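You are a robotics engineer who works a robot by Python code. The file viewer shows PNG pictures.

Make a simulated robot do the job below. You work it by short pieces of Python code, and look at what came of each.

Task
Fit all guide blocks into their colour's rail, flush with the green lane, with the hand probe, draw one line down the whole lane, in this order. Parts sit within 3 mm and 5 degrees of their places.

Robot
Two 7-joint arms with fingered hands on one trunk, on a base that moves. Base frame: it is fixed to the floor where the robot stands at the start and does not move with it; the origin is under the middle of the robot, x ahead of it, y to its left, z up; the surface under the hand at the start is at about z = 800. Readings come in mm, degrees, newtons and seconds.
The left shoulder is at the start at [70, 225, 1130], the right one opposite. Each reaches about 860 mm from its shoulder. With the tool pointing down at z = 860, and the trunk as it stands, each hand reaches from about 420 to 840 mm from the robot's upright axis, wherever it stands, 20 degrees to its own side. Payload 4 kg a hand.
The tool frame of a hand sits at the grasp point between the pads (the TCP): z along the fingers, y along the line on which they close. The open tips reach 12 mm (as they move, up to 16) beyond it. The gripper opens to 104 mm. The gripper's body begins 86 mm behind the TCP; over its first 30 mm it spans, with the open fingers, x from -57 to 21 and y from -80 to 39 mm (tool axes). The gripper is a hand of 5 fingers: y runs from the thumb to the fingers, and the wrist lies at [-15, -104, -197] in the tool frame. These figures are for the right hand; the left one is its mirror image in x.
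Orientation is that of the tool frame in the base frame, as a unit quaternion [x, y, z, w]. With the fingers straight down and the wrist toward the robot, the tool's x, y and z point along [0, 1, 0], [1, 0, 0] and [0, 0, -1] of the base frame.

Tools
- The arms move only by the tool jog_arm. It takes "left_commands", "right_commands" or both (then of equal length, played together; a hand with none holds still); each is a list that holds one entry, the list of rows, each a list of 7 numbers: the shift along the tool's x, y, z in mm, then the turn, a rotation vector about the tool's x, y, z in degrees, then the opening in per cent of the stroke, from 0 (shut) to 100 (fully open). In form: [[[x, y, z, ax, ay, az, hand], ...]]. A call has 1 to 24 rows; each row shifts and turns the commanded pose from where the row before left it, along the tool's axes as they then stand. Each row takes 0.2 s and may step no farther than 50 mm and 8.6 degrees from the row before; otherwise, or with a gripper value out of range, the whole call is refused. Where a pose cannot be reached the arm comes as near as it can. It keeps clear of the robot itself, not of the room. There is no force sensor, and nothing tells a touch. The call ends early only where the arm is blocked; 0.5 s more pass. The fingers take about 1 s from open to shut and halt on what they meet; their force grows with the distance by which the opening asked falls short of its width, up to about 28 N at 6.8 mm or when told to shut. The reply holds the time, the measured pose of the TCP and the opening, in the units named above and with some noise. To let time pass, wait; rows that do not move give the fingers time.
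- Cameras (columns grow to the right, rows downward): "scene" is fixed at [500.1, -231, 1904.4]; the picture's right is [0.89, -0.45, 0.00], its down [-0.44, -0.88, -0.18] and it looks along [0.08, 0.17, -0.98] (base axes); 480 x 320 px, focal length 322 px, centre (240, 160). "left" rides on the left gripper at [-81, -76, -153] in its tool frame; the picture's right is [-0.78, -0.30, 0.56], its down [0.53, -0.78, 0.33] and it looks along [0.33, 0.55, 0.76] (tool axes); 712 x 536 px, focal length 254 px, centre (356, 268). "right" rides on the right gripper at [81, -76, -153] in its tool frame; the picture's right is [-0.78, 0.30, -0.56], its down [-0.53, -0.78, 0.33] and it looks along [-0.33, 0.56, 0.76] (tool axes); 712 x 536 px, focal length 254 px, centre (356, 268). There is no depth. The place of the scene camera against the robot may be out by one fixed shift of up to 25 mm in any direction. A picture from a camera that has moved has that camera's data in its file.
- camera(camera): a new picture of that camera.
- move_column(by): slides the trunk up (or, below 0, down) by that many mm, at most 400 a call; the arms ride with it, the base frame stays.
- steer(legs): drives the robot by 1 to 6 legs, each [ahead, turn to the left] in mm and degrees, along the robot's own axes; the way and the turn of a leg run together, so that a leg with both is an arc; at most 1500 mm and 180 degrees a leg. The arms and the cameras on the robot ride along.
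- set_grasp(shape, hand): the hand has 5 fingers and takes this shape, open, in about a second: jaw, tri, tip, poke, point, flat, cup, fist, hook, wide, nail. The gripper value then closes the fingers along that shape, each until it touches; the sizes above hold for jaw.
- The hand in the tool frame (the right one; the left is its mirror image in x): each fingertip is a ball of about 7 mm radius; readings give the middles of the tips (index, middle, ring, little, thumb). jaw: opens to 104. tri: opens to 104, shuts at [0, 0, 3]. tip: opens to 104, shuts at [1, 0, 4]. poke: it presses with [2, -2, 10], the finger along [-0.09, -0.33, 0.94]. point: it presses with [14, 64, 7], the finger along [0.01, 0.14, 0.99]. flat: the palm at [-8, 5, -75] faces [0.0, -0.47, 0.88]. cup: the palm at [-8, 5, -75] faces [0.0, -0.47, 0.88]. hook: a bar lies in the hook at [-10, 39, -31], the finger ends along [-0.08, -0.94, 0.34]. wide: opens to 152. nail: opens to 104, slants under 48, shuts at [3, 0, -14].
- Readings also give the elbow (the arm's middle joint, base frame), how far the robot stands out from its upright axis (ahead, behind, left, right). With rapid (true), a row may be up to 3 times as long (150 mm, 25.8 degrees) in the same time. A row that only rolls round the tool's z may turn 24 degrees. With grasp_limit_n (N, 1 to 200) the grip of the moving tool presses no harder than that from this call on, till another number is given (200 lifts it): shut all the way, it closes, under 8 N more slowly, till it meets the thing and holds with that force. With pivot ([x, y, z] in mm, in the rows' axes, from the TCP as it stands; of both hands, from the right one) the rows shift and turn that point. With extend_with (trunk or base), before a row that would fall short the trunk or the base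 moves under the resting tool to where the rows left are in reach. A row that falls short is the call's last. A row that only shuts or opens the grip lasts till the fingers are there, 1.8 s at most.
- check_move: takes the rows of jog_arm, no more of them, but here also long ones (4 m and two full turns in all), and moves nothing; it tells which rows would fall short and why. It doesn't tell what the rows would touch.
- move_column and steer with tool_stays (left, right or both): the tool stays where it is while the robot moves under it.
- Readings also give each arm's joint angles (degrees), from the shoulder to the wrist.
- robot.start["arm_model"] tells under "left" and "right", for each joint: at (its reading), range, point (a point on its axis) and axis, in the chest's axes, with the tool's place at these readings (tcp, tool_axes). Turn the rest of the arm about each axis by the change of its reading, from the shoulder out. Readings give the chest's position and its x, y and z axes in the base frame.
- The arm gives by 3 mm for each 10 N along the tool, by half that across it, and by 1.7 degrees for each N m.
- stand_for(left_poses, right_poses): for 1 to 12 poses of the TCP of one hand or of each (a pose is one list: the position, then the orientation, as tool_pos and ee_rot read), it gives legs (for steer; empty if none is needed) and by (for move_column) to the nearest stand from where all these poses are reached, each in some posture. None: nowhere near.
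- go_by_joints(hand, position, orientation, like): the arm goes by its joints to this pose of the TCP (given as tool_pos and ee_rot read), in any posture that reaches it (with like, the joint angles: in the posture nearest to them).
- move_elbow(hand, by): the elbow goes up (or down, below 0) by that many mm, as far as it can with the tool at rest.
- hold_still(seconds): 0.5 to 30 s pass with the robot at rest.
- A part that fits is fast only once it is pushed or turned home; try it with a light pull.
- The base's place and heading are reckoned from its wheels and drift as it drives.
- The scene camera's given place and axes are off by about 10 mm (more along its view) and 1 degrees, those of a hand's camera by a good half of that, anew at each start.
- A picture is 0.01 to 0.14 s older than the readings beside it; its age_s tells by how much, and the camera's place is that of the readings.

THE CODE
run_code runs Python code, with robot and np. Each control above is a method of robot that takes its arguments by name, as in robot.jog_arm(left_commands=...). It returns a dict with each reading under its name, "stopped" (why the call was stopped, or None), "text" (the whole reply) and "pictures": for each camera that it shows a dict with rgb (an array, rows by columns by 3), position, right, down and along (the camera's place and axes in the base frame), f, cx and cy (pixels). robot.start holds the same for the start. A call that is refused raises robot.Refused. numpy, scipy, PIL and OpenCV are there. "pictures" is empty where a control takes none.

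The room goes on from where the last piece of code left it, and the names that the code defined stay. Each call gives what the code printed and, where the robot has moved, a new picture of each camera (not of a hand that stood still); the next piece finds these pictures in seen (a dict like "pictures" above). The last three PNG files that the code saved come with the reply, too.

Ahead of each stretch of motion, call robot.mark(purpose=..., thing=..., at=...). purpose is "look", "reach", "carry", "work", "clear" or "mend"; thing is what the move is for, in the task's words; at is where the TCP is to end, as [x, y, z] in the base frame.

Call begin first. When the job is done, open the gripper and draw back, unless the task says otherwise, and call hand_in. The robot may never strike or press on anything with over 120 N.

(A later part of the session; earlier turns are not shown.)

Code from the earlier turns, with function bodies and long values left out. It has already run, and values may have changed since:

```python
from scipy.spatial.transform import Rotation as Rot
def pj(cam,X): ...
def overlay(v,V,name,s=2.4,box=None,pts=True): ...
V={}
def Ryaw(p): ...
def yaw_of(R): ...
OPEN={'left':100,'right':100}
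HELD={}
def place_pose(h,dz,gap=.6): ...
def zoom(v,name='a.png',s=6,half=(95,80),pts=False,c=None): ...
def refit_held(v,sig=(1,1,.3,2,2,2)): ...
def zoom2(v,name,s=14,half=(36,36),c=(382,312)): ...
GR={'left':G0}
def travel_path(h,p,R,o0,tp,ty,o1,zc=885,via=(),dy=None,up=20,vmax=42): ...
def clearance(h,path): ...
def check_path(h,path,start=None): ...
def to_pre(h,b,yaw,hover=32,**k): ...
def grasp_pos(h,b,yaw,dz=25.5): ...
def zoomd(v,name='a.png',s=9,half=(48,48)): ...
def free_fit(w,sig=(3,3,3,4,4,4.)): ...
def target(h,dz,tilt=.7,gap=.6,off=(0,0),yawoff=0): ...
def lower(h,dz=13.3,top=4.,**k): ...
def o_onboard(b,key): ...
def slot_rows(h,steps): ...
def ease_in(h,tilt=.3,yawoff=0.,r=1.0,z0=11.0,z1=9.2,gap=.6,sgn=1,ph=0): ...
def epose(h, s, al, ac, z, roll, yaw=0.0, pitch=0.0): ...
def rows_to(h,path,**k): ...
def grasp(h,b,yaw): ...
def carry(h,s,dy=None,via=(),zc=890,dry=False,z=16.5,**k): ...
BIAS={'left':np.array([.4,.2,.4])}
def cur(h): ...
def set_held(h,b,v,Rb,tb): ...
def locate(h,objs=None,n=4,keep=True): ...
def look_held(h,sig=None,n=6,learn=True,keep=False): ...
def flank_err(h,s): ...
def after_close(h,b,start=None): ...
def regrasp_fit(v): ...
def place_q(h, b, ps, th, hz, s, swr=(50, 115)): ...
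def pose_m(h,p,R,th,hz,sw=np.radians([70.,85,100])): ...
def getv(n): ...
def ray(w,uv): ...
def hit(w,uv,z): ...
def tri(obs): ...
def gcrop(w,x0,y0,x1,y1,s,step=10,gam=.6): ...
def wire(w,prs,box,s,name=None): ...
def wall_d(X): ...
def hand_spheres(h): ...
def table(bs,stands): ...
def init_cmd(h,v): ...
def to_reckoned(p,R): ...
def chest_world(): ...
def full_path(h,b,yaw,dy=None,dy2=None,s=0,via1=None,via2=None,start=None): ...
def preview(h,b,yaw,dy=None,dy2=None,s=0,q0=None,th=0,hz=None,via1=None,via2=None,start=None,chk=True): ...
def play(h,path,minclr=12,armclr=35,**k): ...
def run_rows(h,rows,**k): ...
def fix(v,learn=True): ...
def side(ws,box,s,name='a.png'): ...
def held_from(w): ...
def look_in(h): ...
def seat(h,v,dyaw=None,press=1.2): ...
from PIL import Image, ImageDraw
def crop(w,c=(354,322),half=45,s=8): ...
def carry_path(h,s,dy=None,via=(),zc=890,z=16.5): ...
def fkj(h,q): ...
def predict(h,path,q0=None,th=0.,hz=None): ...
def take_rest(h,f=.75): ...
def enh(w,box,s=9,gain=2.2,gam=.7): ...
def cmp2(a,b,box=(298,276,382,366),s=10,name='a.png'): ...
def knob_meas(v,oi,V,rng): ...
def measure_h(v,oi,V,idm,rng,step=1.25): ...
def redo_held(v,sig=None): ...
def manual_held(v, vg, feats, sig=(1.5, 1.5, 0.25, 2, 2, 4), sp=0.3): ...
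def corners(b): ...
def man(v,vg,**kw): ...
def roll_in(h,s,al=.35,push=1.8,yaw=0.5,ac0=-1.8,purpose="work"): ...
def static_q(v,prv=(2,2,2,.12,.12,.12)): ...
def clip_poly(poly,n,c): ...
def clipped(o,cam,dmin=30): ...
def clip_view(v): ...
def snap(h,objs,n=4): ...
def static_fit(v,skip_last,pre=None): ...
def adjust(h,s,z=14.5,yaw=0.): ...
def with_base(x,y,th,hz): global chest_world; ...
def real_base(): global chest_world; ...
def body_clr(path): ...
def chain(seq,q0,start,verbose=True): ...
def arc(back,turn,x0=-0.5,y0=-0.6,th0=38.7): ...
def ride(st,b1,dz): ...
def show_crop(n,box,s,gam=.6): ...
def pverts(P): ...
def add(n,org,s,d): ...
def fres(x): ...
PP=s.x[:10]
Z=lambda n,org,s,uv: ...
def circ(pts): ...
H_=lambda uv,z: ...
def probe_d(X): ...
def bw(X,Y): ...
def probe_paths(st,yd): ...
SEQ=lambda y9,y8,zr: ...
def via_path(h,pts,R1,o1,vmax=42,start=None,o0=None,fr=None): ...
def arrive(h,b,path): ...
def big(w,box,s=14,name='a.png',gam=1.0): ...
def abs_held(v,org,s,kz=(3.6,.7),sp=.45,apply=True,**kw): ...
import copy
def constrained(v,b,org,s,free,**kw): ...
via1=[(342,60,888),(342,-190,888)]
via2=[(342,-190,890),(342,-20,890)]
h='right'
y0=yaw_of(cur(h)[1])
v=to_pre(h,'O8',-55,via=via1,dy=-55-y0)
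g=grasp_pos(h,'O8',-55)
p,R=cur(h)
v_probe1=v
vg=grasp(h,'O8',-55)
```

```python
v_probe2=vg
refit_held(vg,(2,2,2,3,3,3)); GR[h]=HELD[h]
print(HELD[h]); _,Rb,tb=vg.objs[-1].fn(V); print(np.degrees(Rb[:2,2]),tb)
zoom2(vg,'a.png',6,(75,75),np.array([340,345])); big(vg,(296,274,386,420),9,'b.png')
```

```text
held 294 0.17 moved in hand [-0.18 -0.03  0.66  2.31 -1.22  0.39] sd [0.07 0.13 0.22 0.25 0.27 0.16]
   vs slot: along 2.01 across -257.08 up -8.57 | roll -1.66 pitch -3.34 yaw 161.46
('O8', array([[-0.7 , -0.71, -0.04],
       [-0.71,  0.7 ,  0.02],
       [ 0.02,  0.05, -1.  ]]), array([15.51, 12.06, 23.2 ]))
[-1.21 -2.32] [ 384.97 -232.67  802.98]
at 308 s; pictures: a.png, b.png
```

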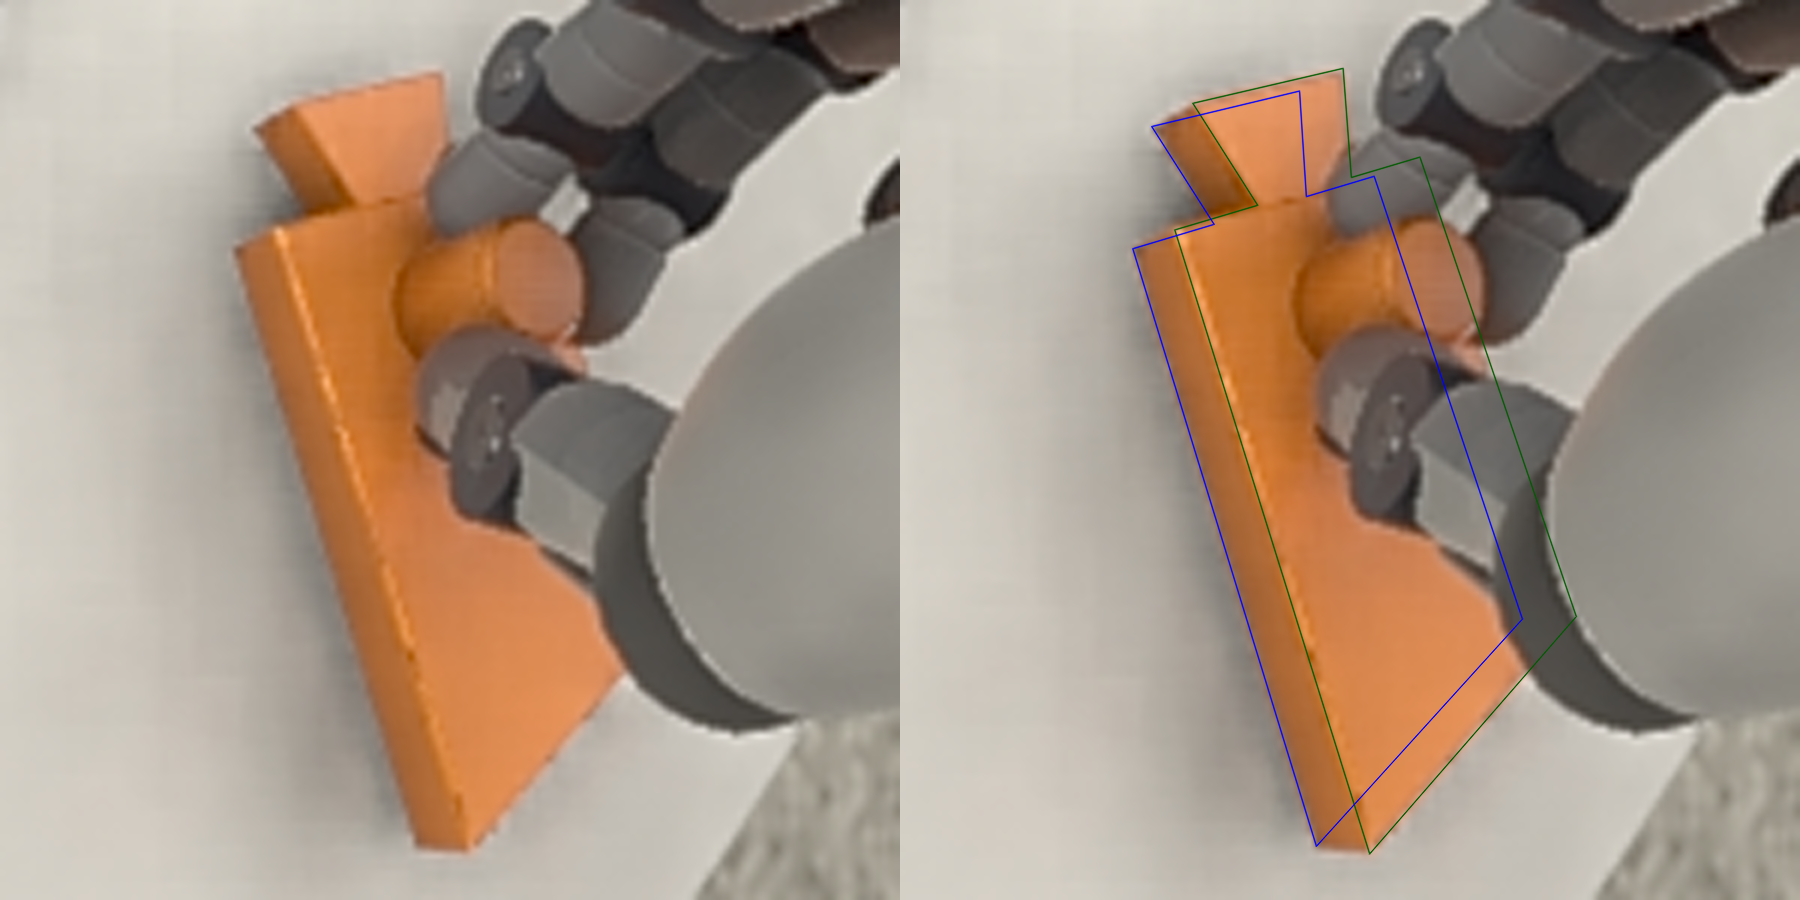

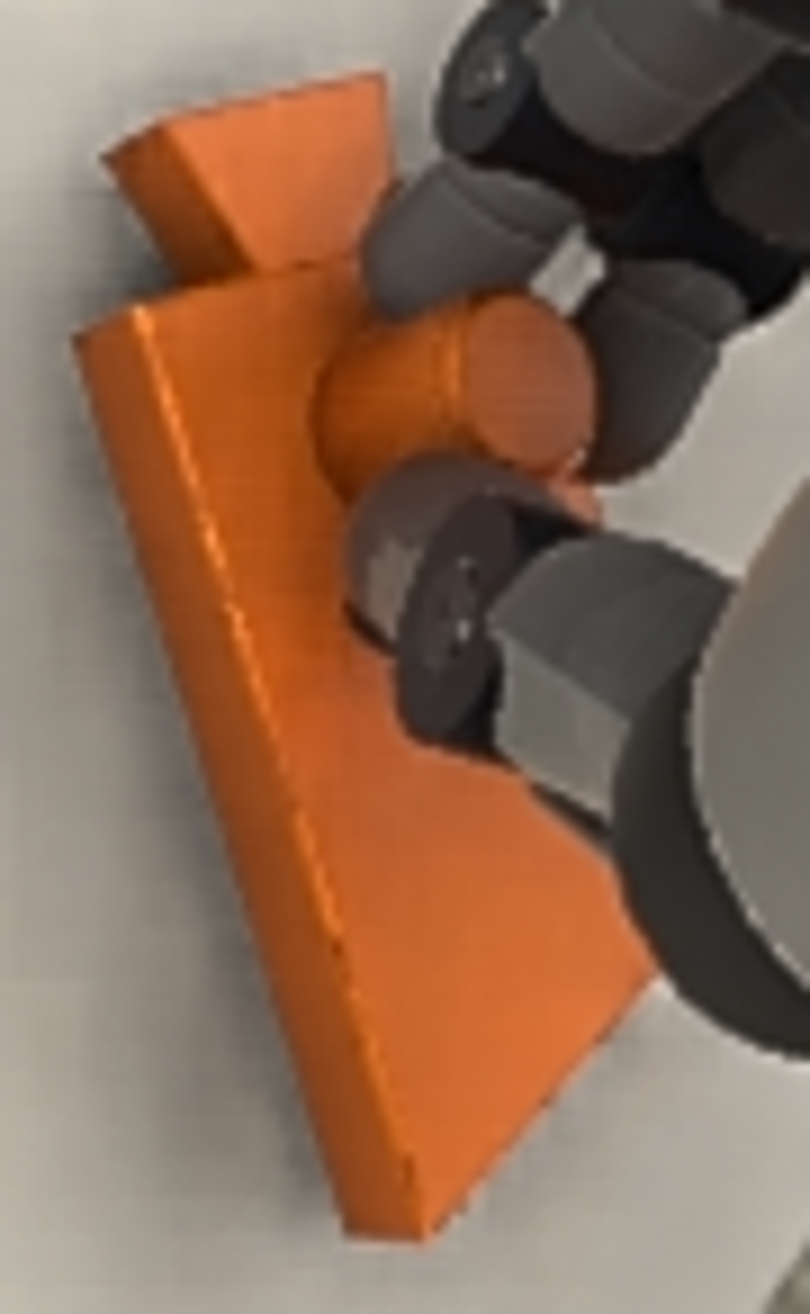

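```python
B_pick=BIAS[h].copy(); BIAS[h]=np.array([-.8,.3,-1.2])
p,R=cur(h); yl=yaw_of(place_pose(h,0)[1]); dy=(yl-yaw_of(R))%360; print(yl,dy)
o=OPEN[h]; tp,tR,_=epose(h,1,.35,-1.3,21,7)
path=travel_path(h,p,R,o,tp,yl,o,zc=890,via=via2,dy=dy,up=22,vmax=40)
C=np.array(list(corners('O8').values()),float); _,Rr,tr=HELD[h]
for q,Q,_ in path:
    X=q+(C@Rr.T+tr)@Q.T; print(q.round(0),round(yaw_of(Q)),probe_d(X).min().round(0),X[:,2].min().round(0))
carry(h,1,dy=dy,via=via2,z=17,dry=True)
```

```text
143.56121984426414 198.56121984426414
[ 365. -230.  846.] -55 48.0 821.0
[ 364. -218.  878.] -54 37.0 853.0
[ 358. -210.  882.] -46 38.0 857.0
[ 352. -202.  885.] -39 42.0 860.0
[ 345. -194.  888.] -31 49.0 863.0
[ 342. -185.  890.] -23 48.0 865.0
[ 342. -174.  890.] -15 47.0 865.0
[ 342. -164.  890.] -7 50.0 865.0
[ 342. -154.  890.] 0 54.0 865.0
[ 342. -144.  890.] 8 59.0 865.0
[ 342. -134.  890.] 16 62.0 865.0
[ 342. -123.  890.] 24 68.0 865.0
[ 342. -113.  890.] 31 74.0 865.0
[ 342. -103.  890.] 39 70.0 865.0
[342. -93. 890.] 47 66.0 865.0
[342. -82. 890.] 55 64.0 865.0
[342. -72. 890.] 63 66.0 865.0
[342. -62. 890.] 70 71.0 865.0
[342. -52. 890.] 78 80.0 865.0
[342. -42. 890.] 86 82.0 865.0
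[342. -31. 890.] 94 85.0 865.0
[342. -21. 890.] 102 92.0 865.0
[347. -12. 888.] 109 98.0 863.0
[352.  -3. 886.] 117 107.0 861.0
[357.   5. 884.] 125 120.0 859.0
[363.  14. 881.] 133 134.0 856.0
[366.  23. 869.] 140 150.0 844.0
[366.  27. 857.] 144 156.0 832.0
28 every row is in reach (29, 427)
at 308 s; pictures: scene
```

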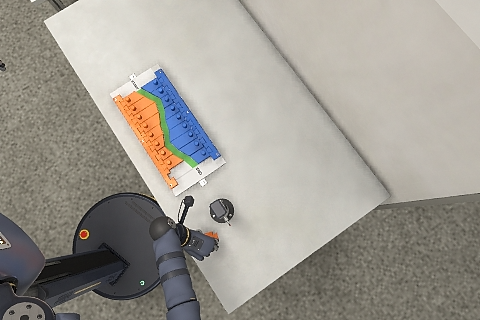

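```python
v=carry(h,1,dy=dy,via=via2,z=17); cmp2(vg,v,box=(280,270,390,420),s=7)
```

```text
29 rows, clearance probe/wall (29, 427) arm 89 forecast q [  70.   32. -110.   76.  120.  -53.  -90.]
t 315.0 right pos [365.1  24.2 852.4] yaw 143.1 gap 10.3 q [69, 32, -108, 76, 118, -54, -89] elb [ 374. -261. 1223.] chest z 1331.4
r155 (396, 0.2) [-0.73  1.33  0.02  0.   -0.1  -0.02] off [-0.05  1.35 -0.4 ] [-0.02 -0.09 -0.11]
   held 259 0.5 moved in hand [ 1.32  0.62 -0.03  0.11  1.35  1.64] sd [0.12 0.12 0.2  0.4  0.35 0.17]
   vs slot: along 1.51 across 0.23 up 18.06 | roll -6.73 pitch 1.15 yaw 1.60
   low flank: along 1.24 toward low side -0.03 height 17.09
at 315 s; pictures: scene, right, a.png
```

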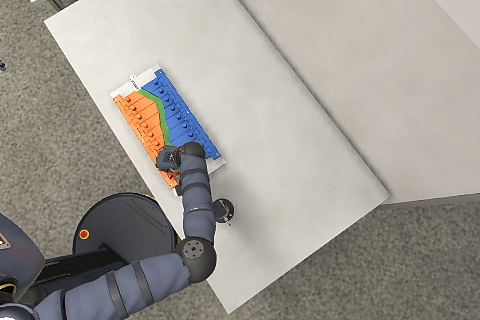

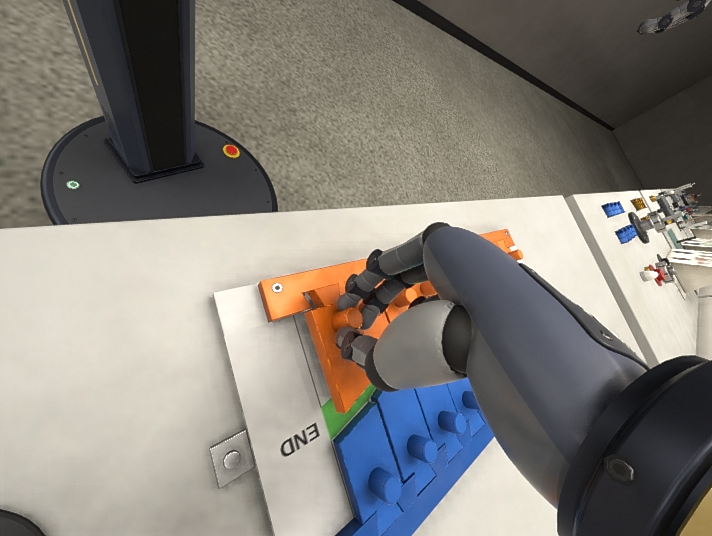

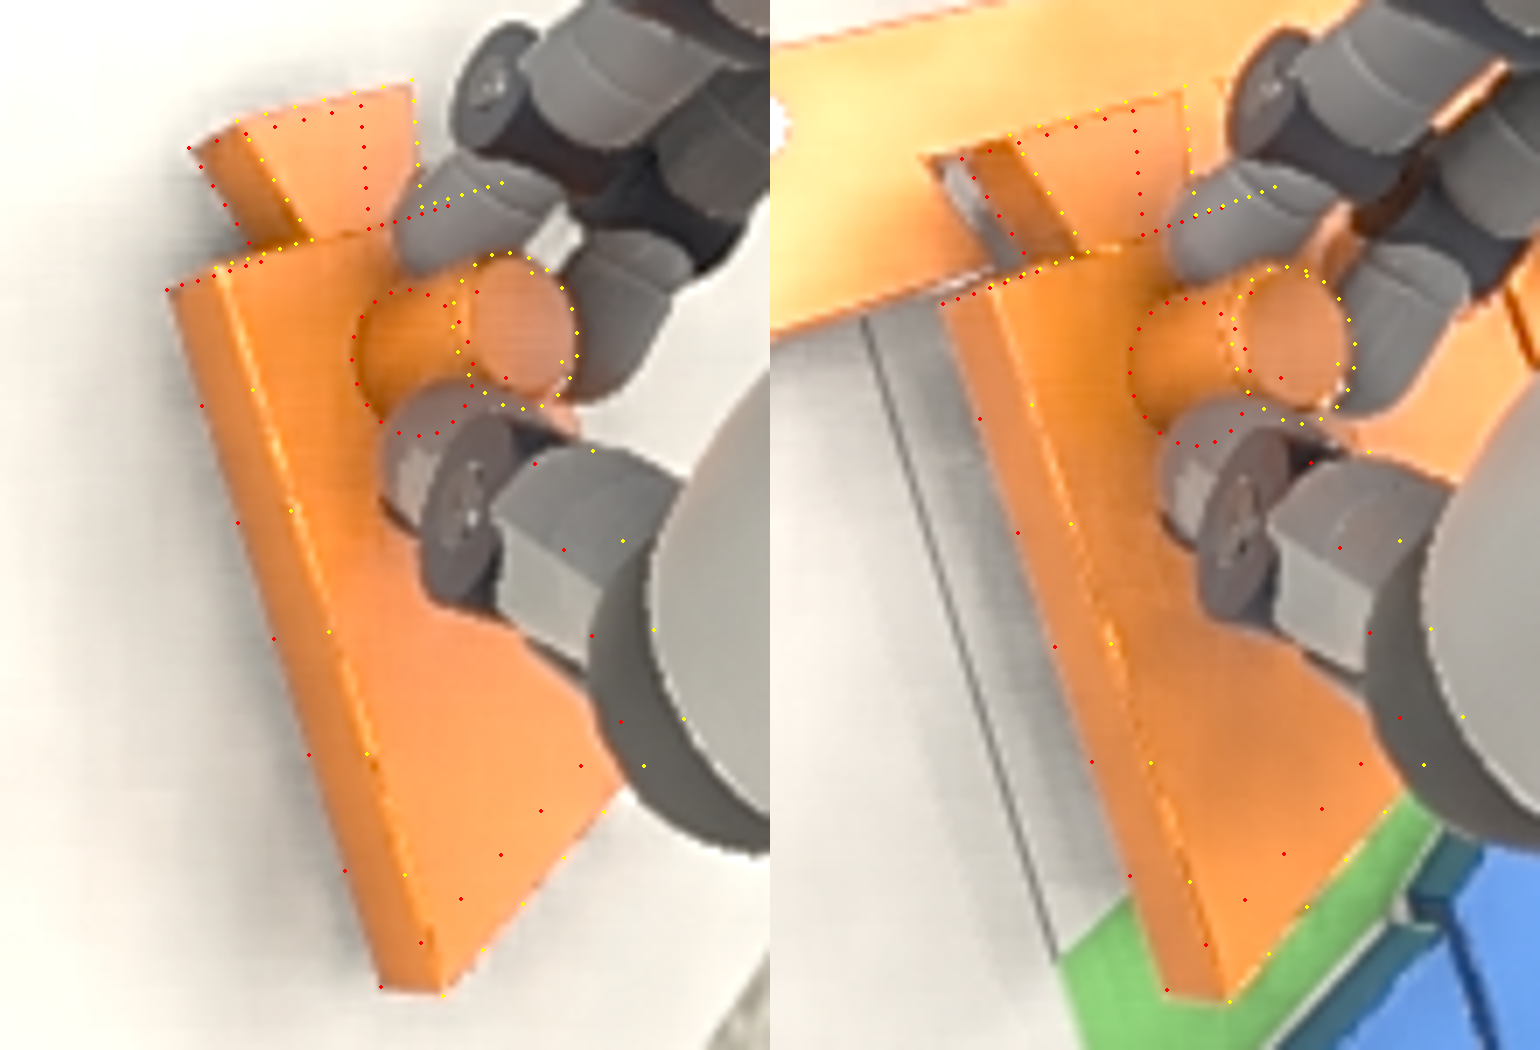

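```python
big(v,(296,274,386,420),9,'b.png')
```

```text
at 315 s; pictures: b.png
```

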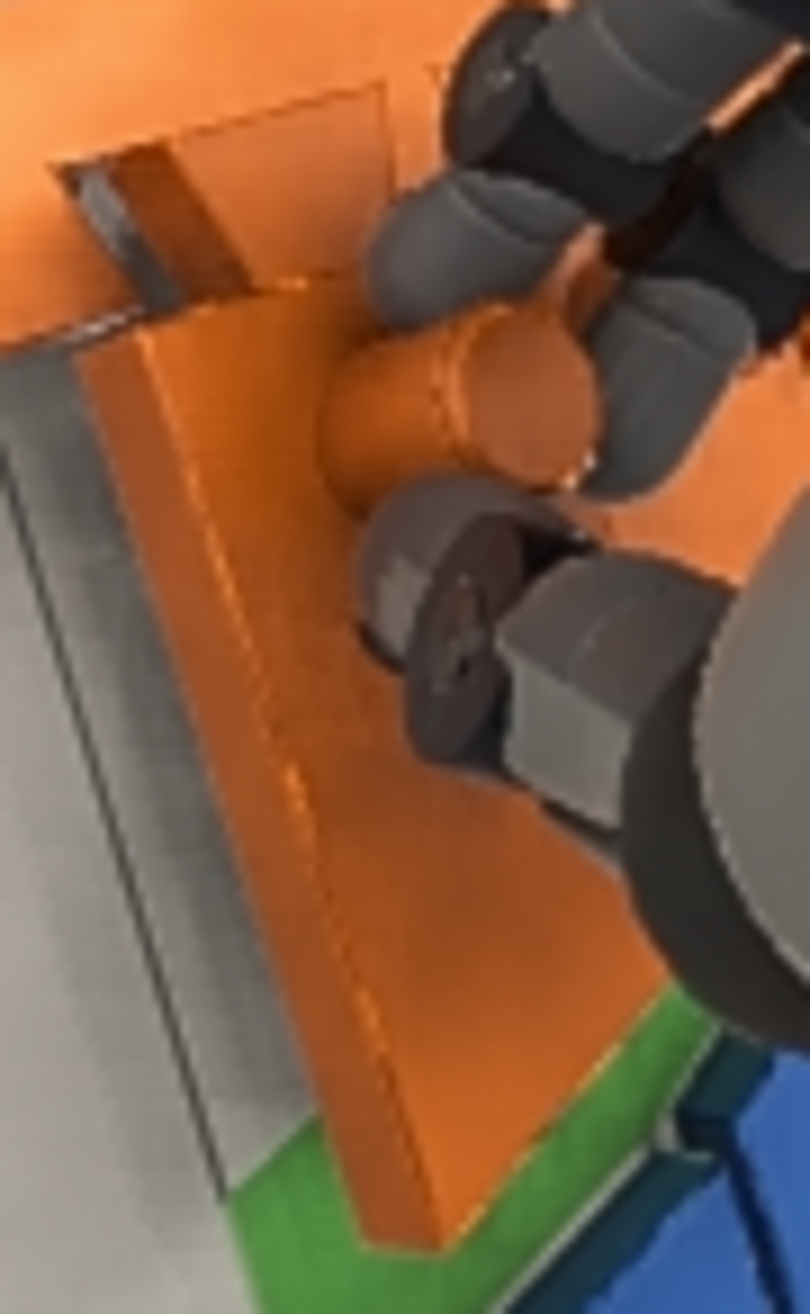

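```python
A=dict(dm0=(102,157),dm1=(165,121),dp1=(386,72),nm1=(256,272),sm0=(74,337),sm1=(133,306),em0=(343,1235),em1=(428,1244),k=(523,385))
Bq=dict(dm0=(104,170),dm1=(165,138),dp1=(383,83),nm1=(255,288),sm0=(75,355),sm1=(134,325),em0=(363,1245),em1=(446,1255),k=(525,399))
Hs=copy.deepcopy(HELD[h]); ov=v.objs[-1]
abs_held(v,(296,274),9,**Bq); flank_err(h,1); H_abs=copy.deepcopy(HELD[h])
man(v,vg,**{k:tuple((np.array(Bq[k])-A[k])/9) for k in A}); flank_err(h,1)
```

```text
   abs [-0.44  0.09 -0.9  -0.16 -2.24 -1.06] sd [0.16 0.28 0.47 0.98 0.6  0.33] res [-0.4  0.3 -0.4 -0.1  0.1 -0.2  0.6 -0.1 -0.   0.1  0.4  0.1  0.1  0.1 -0.3 -0.  -0.1 -0.1] knob in tool [2.64 1.25 3.69] block z axis [-2.  7.] origin z 828.14
   vs slot: along 1.82 across 0.50 up 16.59 | roll -7.22 pitch -0.98 yaw 0.42
   low flank: along 1.76 toward low side 0.36 height 15.27
   manual [ 1.02  0.08 -0.01  0.69  0.13  1.17] res px [-0.3  0.4 -0.2  0.   0.2 -0.2  0.2 -0.1  0.2  0.   0.   0.  -0.2 -0.  -0.  -0.   0.1 -0.1  0.1 -0.1]
   vs slot: along 1.57 across 0.02 up 17.72 | roll -6.32 pitch -0.11 yaw 1.06
   low flank: along 1.39 toward low side -0.17 height 16.65
at 315 s; pictures: none, as the robot has not moved
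```

```python
H_man=HELD[h]
Rm=Rot.from_matrix([H_abs[1],H_man[1]]).mean([.4,.6]).as_matrix(); HELD[h]=('O8',Rm,.4*H_abs[2]+.6*H_man[2]); flank_err(h,1); H_mix=copy.deepcopy(HELD[h])
v=adjust(h,1,z=14); big(v,(296,274,386,420),9,'b.png')
```

```text
low flank: along 1.54 toward low side 0.04 height 16.10
t 315.7 right pos [364.4  23.8 850. ] yaw 142.1 gap 10.4 q [69, 32, -108, 76, 118, -53, -88] elb [ 371. -263. 1222.] chest z 1331.0
r156 (388, 0.2) [-0.69  0.73  0.7  -0.04 -0.15  0.11] off [0.29 0.97 0.51] [ 0.02 -0.17 -0.04]
   held 278 0.5 moved in hand [ 0.58  0.26 -0.13 -0.33  1.97  0.98] sd [0.13 0.12 0.2  0.36 0.37 0.18]
   vs slot: along 0.64 across -0.79 up 16.55 | roll -7.41 pitch 2.16 yaw 1.04
   low flank: along 0.45 toward low side -0.98 height 15.59
at 316 s; pictures: scene, b.png
```

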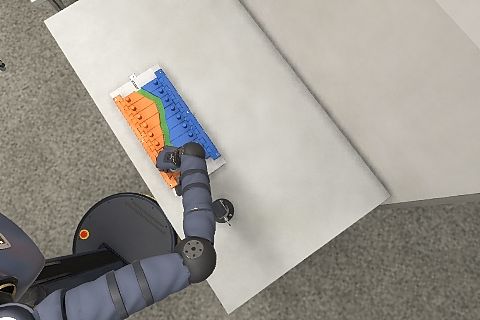

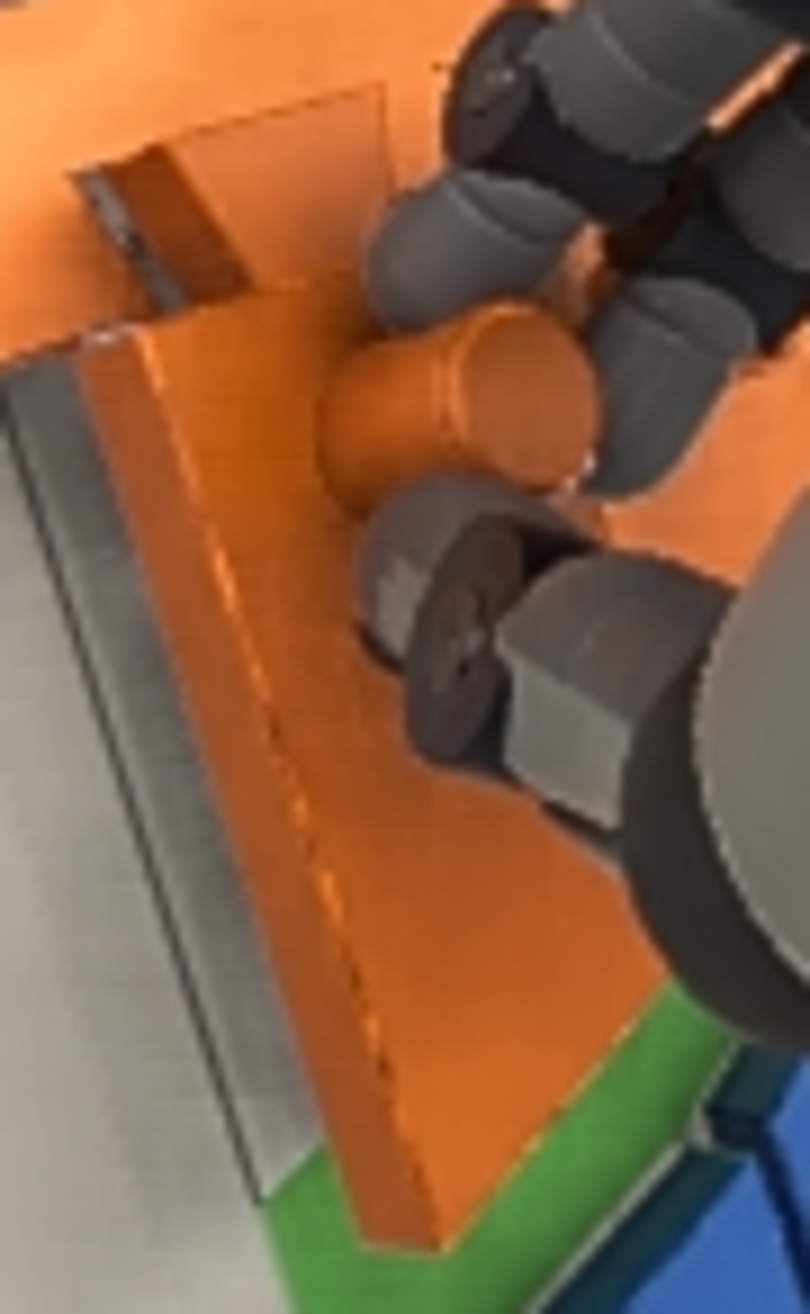

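```python
HELD[h]=copy.deepcopy(H_mix); flank_err(h,1)
v=roll_in(h,1,al=.35,yaw=0); zoomd(v); big(v,(296,274,386,420),9,'b.png')
```

```text
low flank: along 0.85 toward low side -0.66 height 14.43
t 317.6 right pos [364.3  21.3 840.7] yaw 142.2 gap 10.4 q [64, 36, -103, 75, 121, -52, -98] elb [ 364. -282. 1203.] chest z 1331.0
r157 (322, 0.17) [-1.08  0.31  0.44  0.08 -0.09  0.06] off [-0.09 -0.93  0.17] [0.12 0.15 0.06]
   held 275 0.27 moved in hand [-0.07  0.22 -0.25 -0.73  1.19  0.23] sd [0.14 0.16 0.25 0.31 0.37 0.23]
   vs slot: along -0.67 across -0.71 up 5.81 | roll -0.42 pitch 1.42 yaw 0.30
at 318 s; pictures: scene, right, a.png, b.png
```

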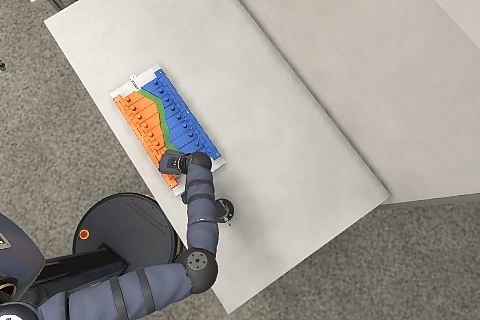

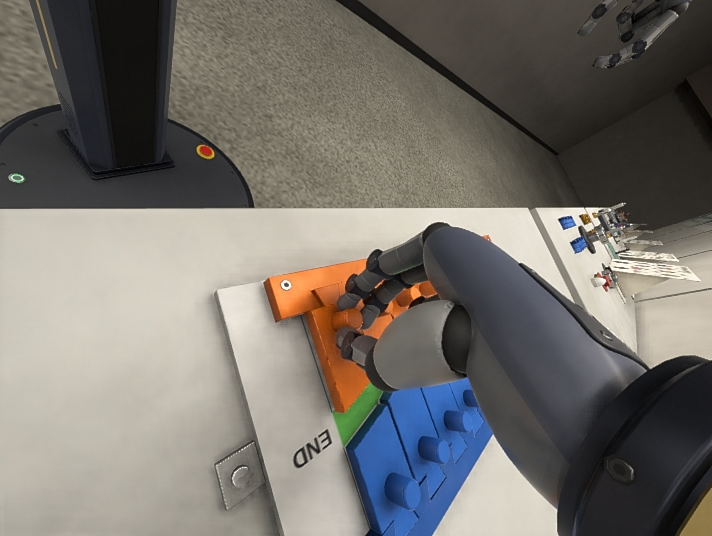

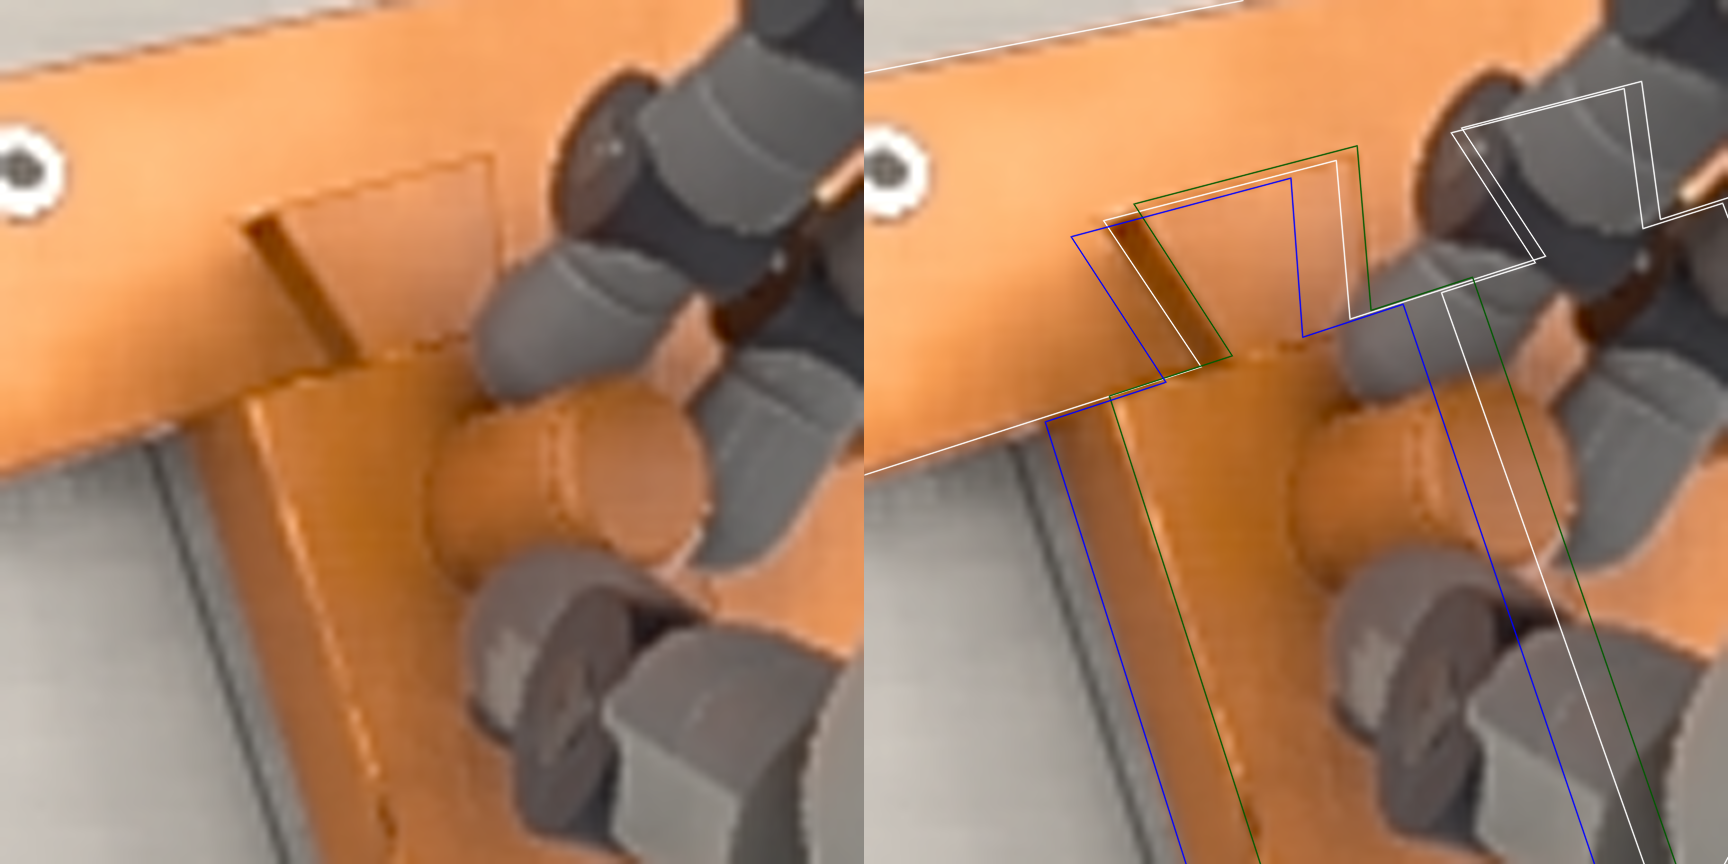

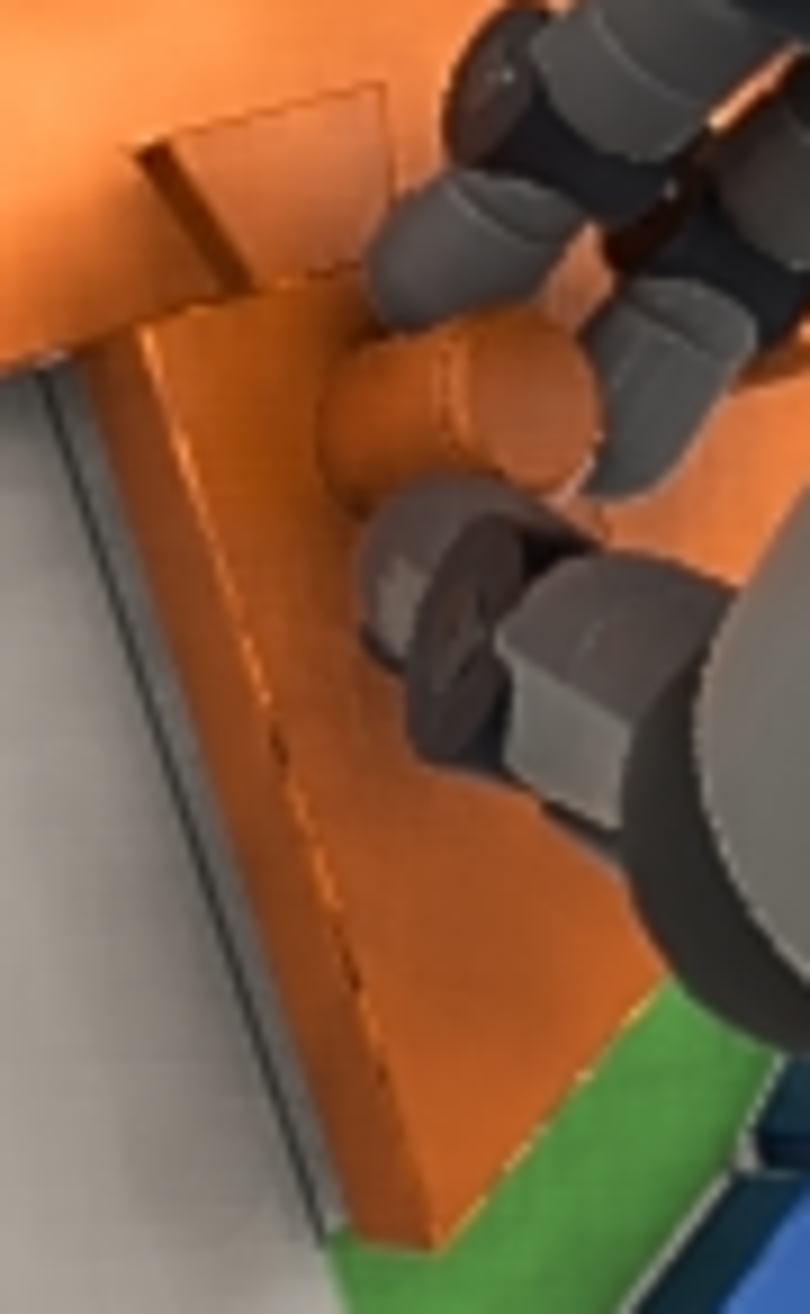

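```python
v=seat(h,v,dyaw=0.,press=1.0); zoomd(v); big(v,(296,274,386,420),9,'b.png')
```

```text
t 318.4 right pos [364.6  19.8 836.8] yaw 142.2 gap 10.5 q [63, 35, -103, 74, 121, -52, -98] elb [ 360. -280. 1199.] chest z 1331.1
r158 (330, 0.16) [-1.32  2.17 -0.43  0.01 -0.13  0.05] off [-0.05 -0.41  2.26] [0.11 0.12 0.06]
   held 285 0.3 moved in hand [-0.41  0.3   0.46 -0.33 -1.09  0.04] sd [0.08 0.16 0.22 0.35 0.27 0.17]
   vs slot: along -0.54 across -0.03 up 1.34 | roll -0.92 pitch 0.36 yaw 0.32
at 318 s; pictures: scene, right, a.png, b.png
```

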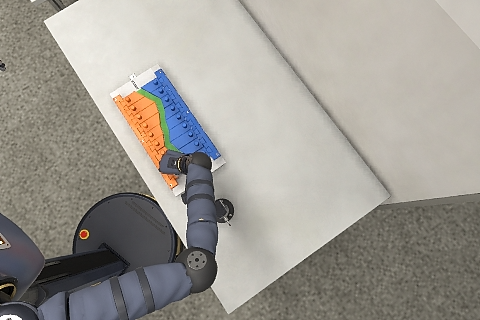

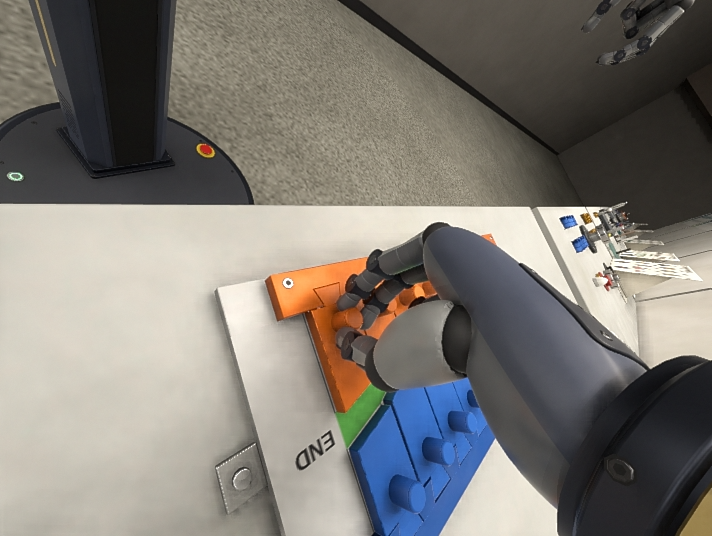

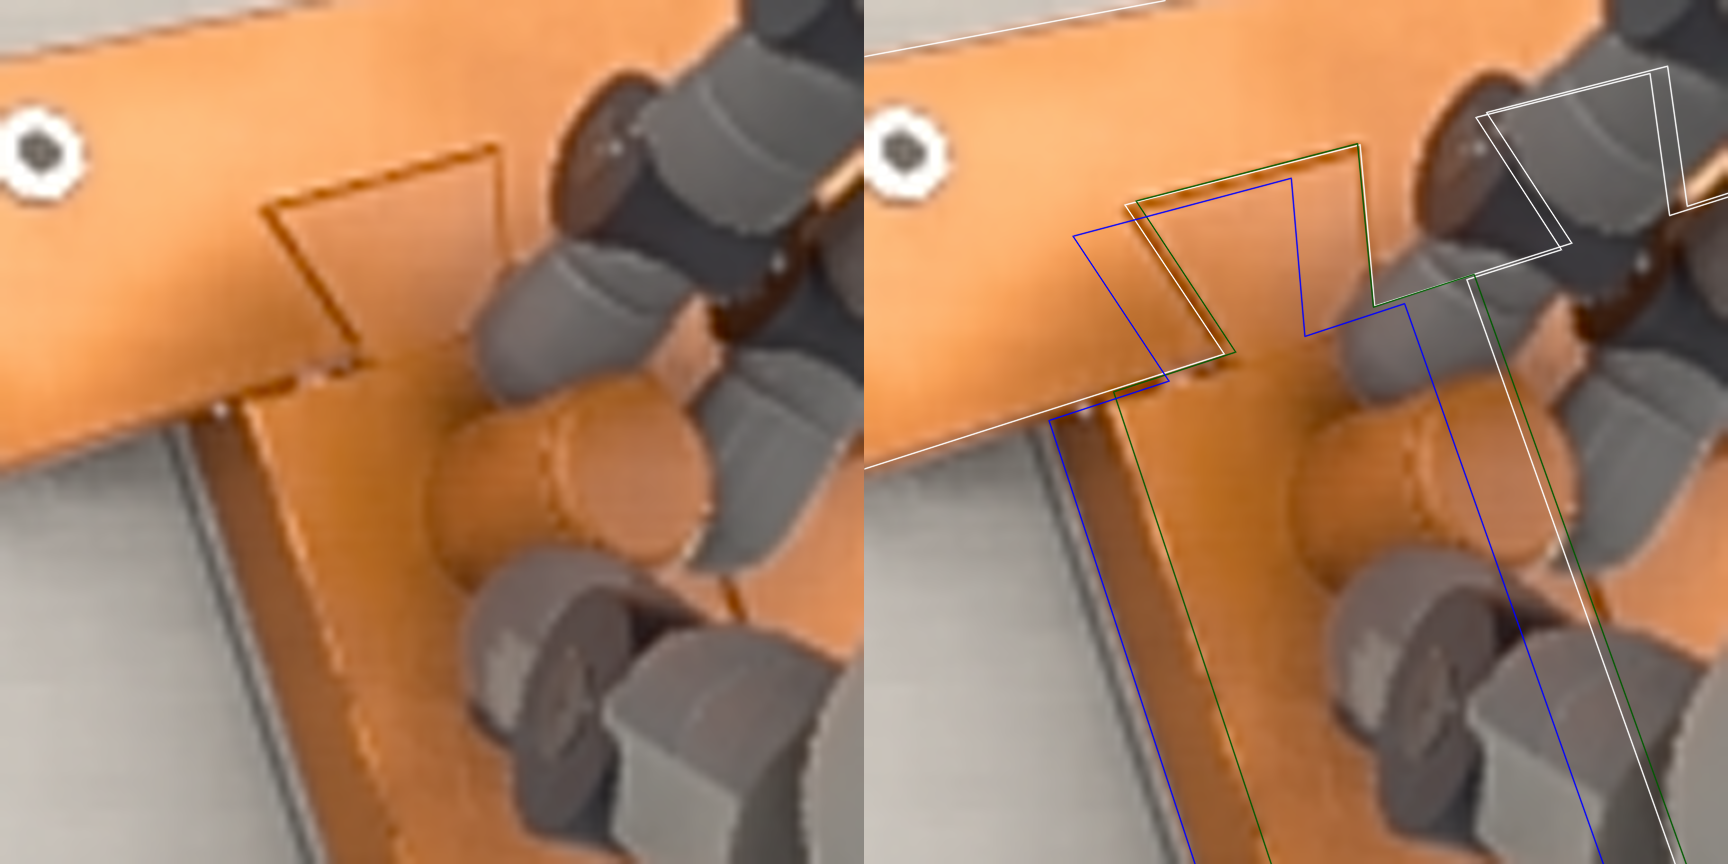

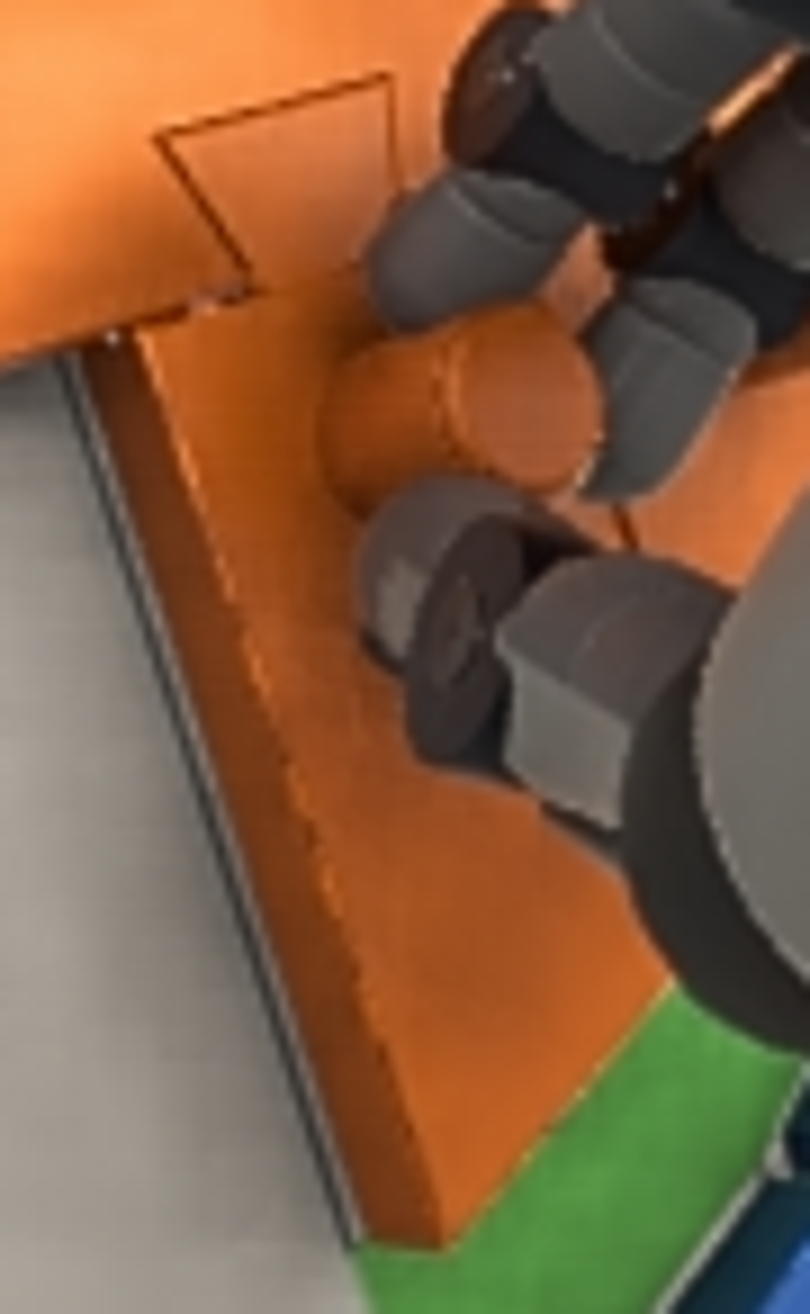

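```python
print(PP)
def draw_probe(w,box,s,name,P=None,gam=.7):
    I=big(w,box,s,name,gam); d=ImageDraw.Draw(I); c=w.cam(V); X=pverts(PP if P is None else P)
    X=np.array(list(X.values())) if isinstance(X,dict) else np.array(X).reshape(-1,3)
    for u in (pj(c,X)-box[:2])*s: d.ellipse([u[0]-3,u[1]-3,u[0]+3,u[1]+3],outline=(255,255,0))
    I.save(name)
draw_probe(v_probe1,(60,0,360,350),4,'a.png'); draw_probe(v_probe2,(60,0,420,340),4,'b.png')
```

```text
[ 447.56 -166.26    7.87   17.73   25.8     5.9   963.02    4.03    3.98  886.61]
at 318 s; pictures: a.png, b.png
```

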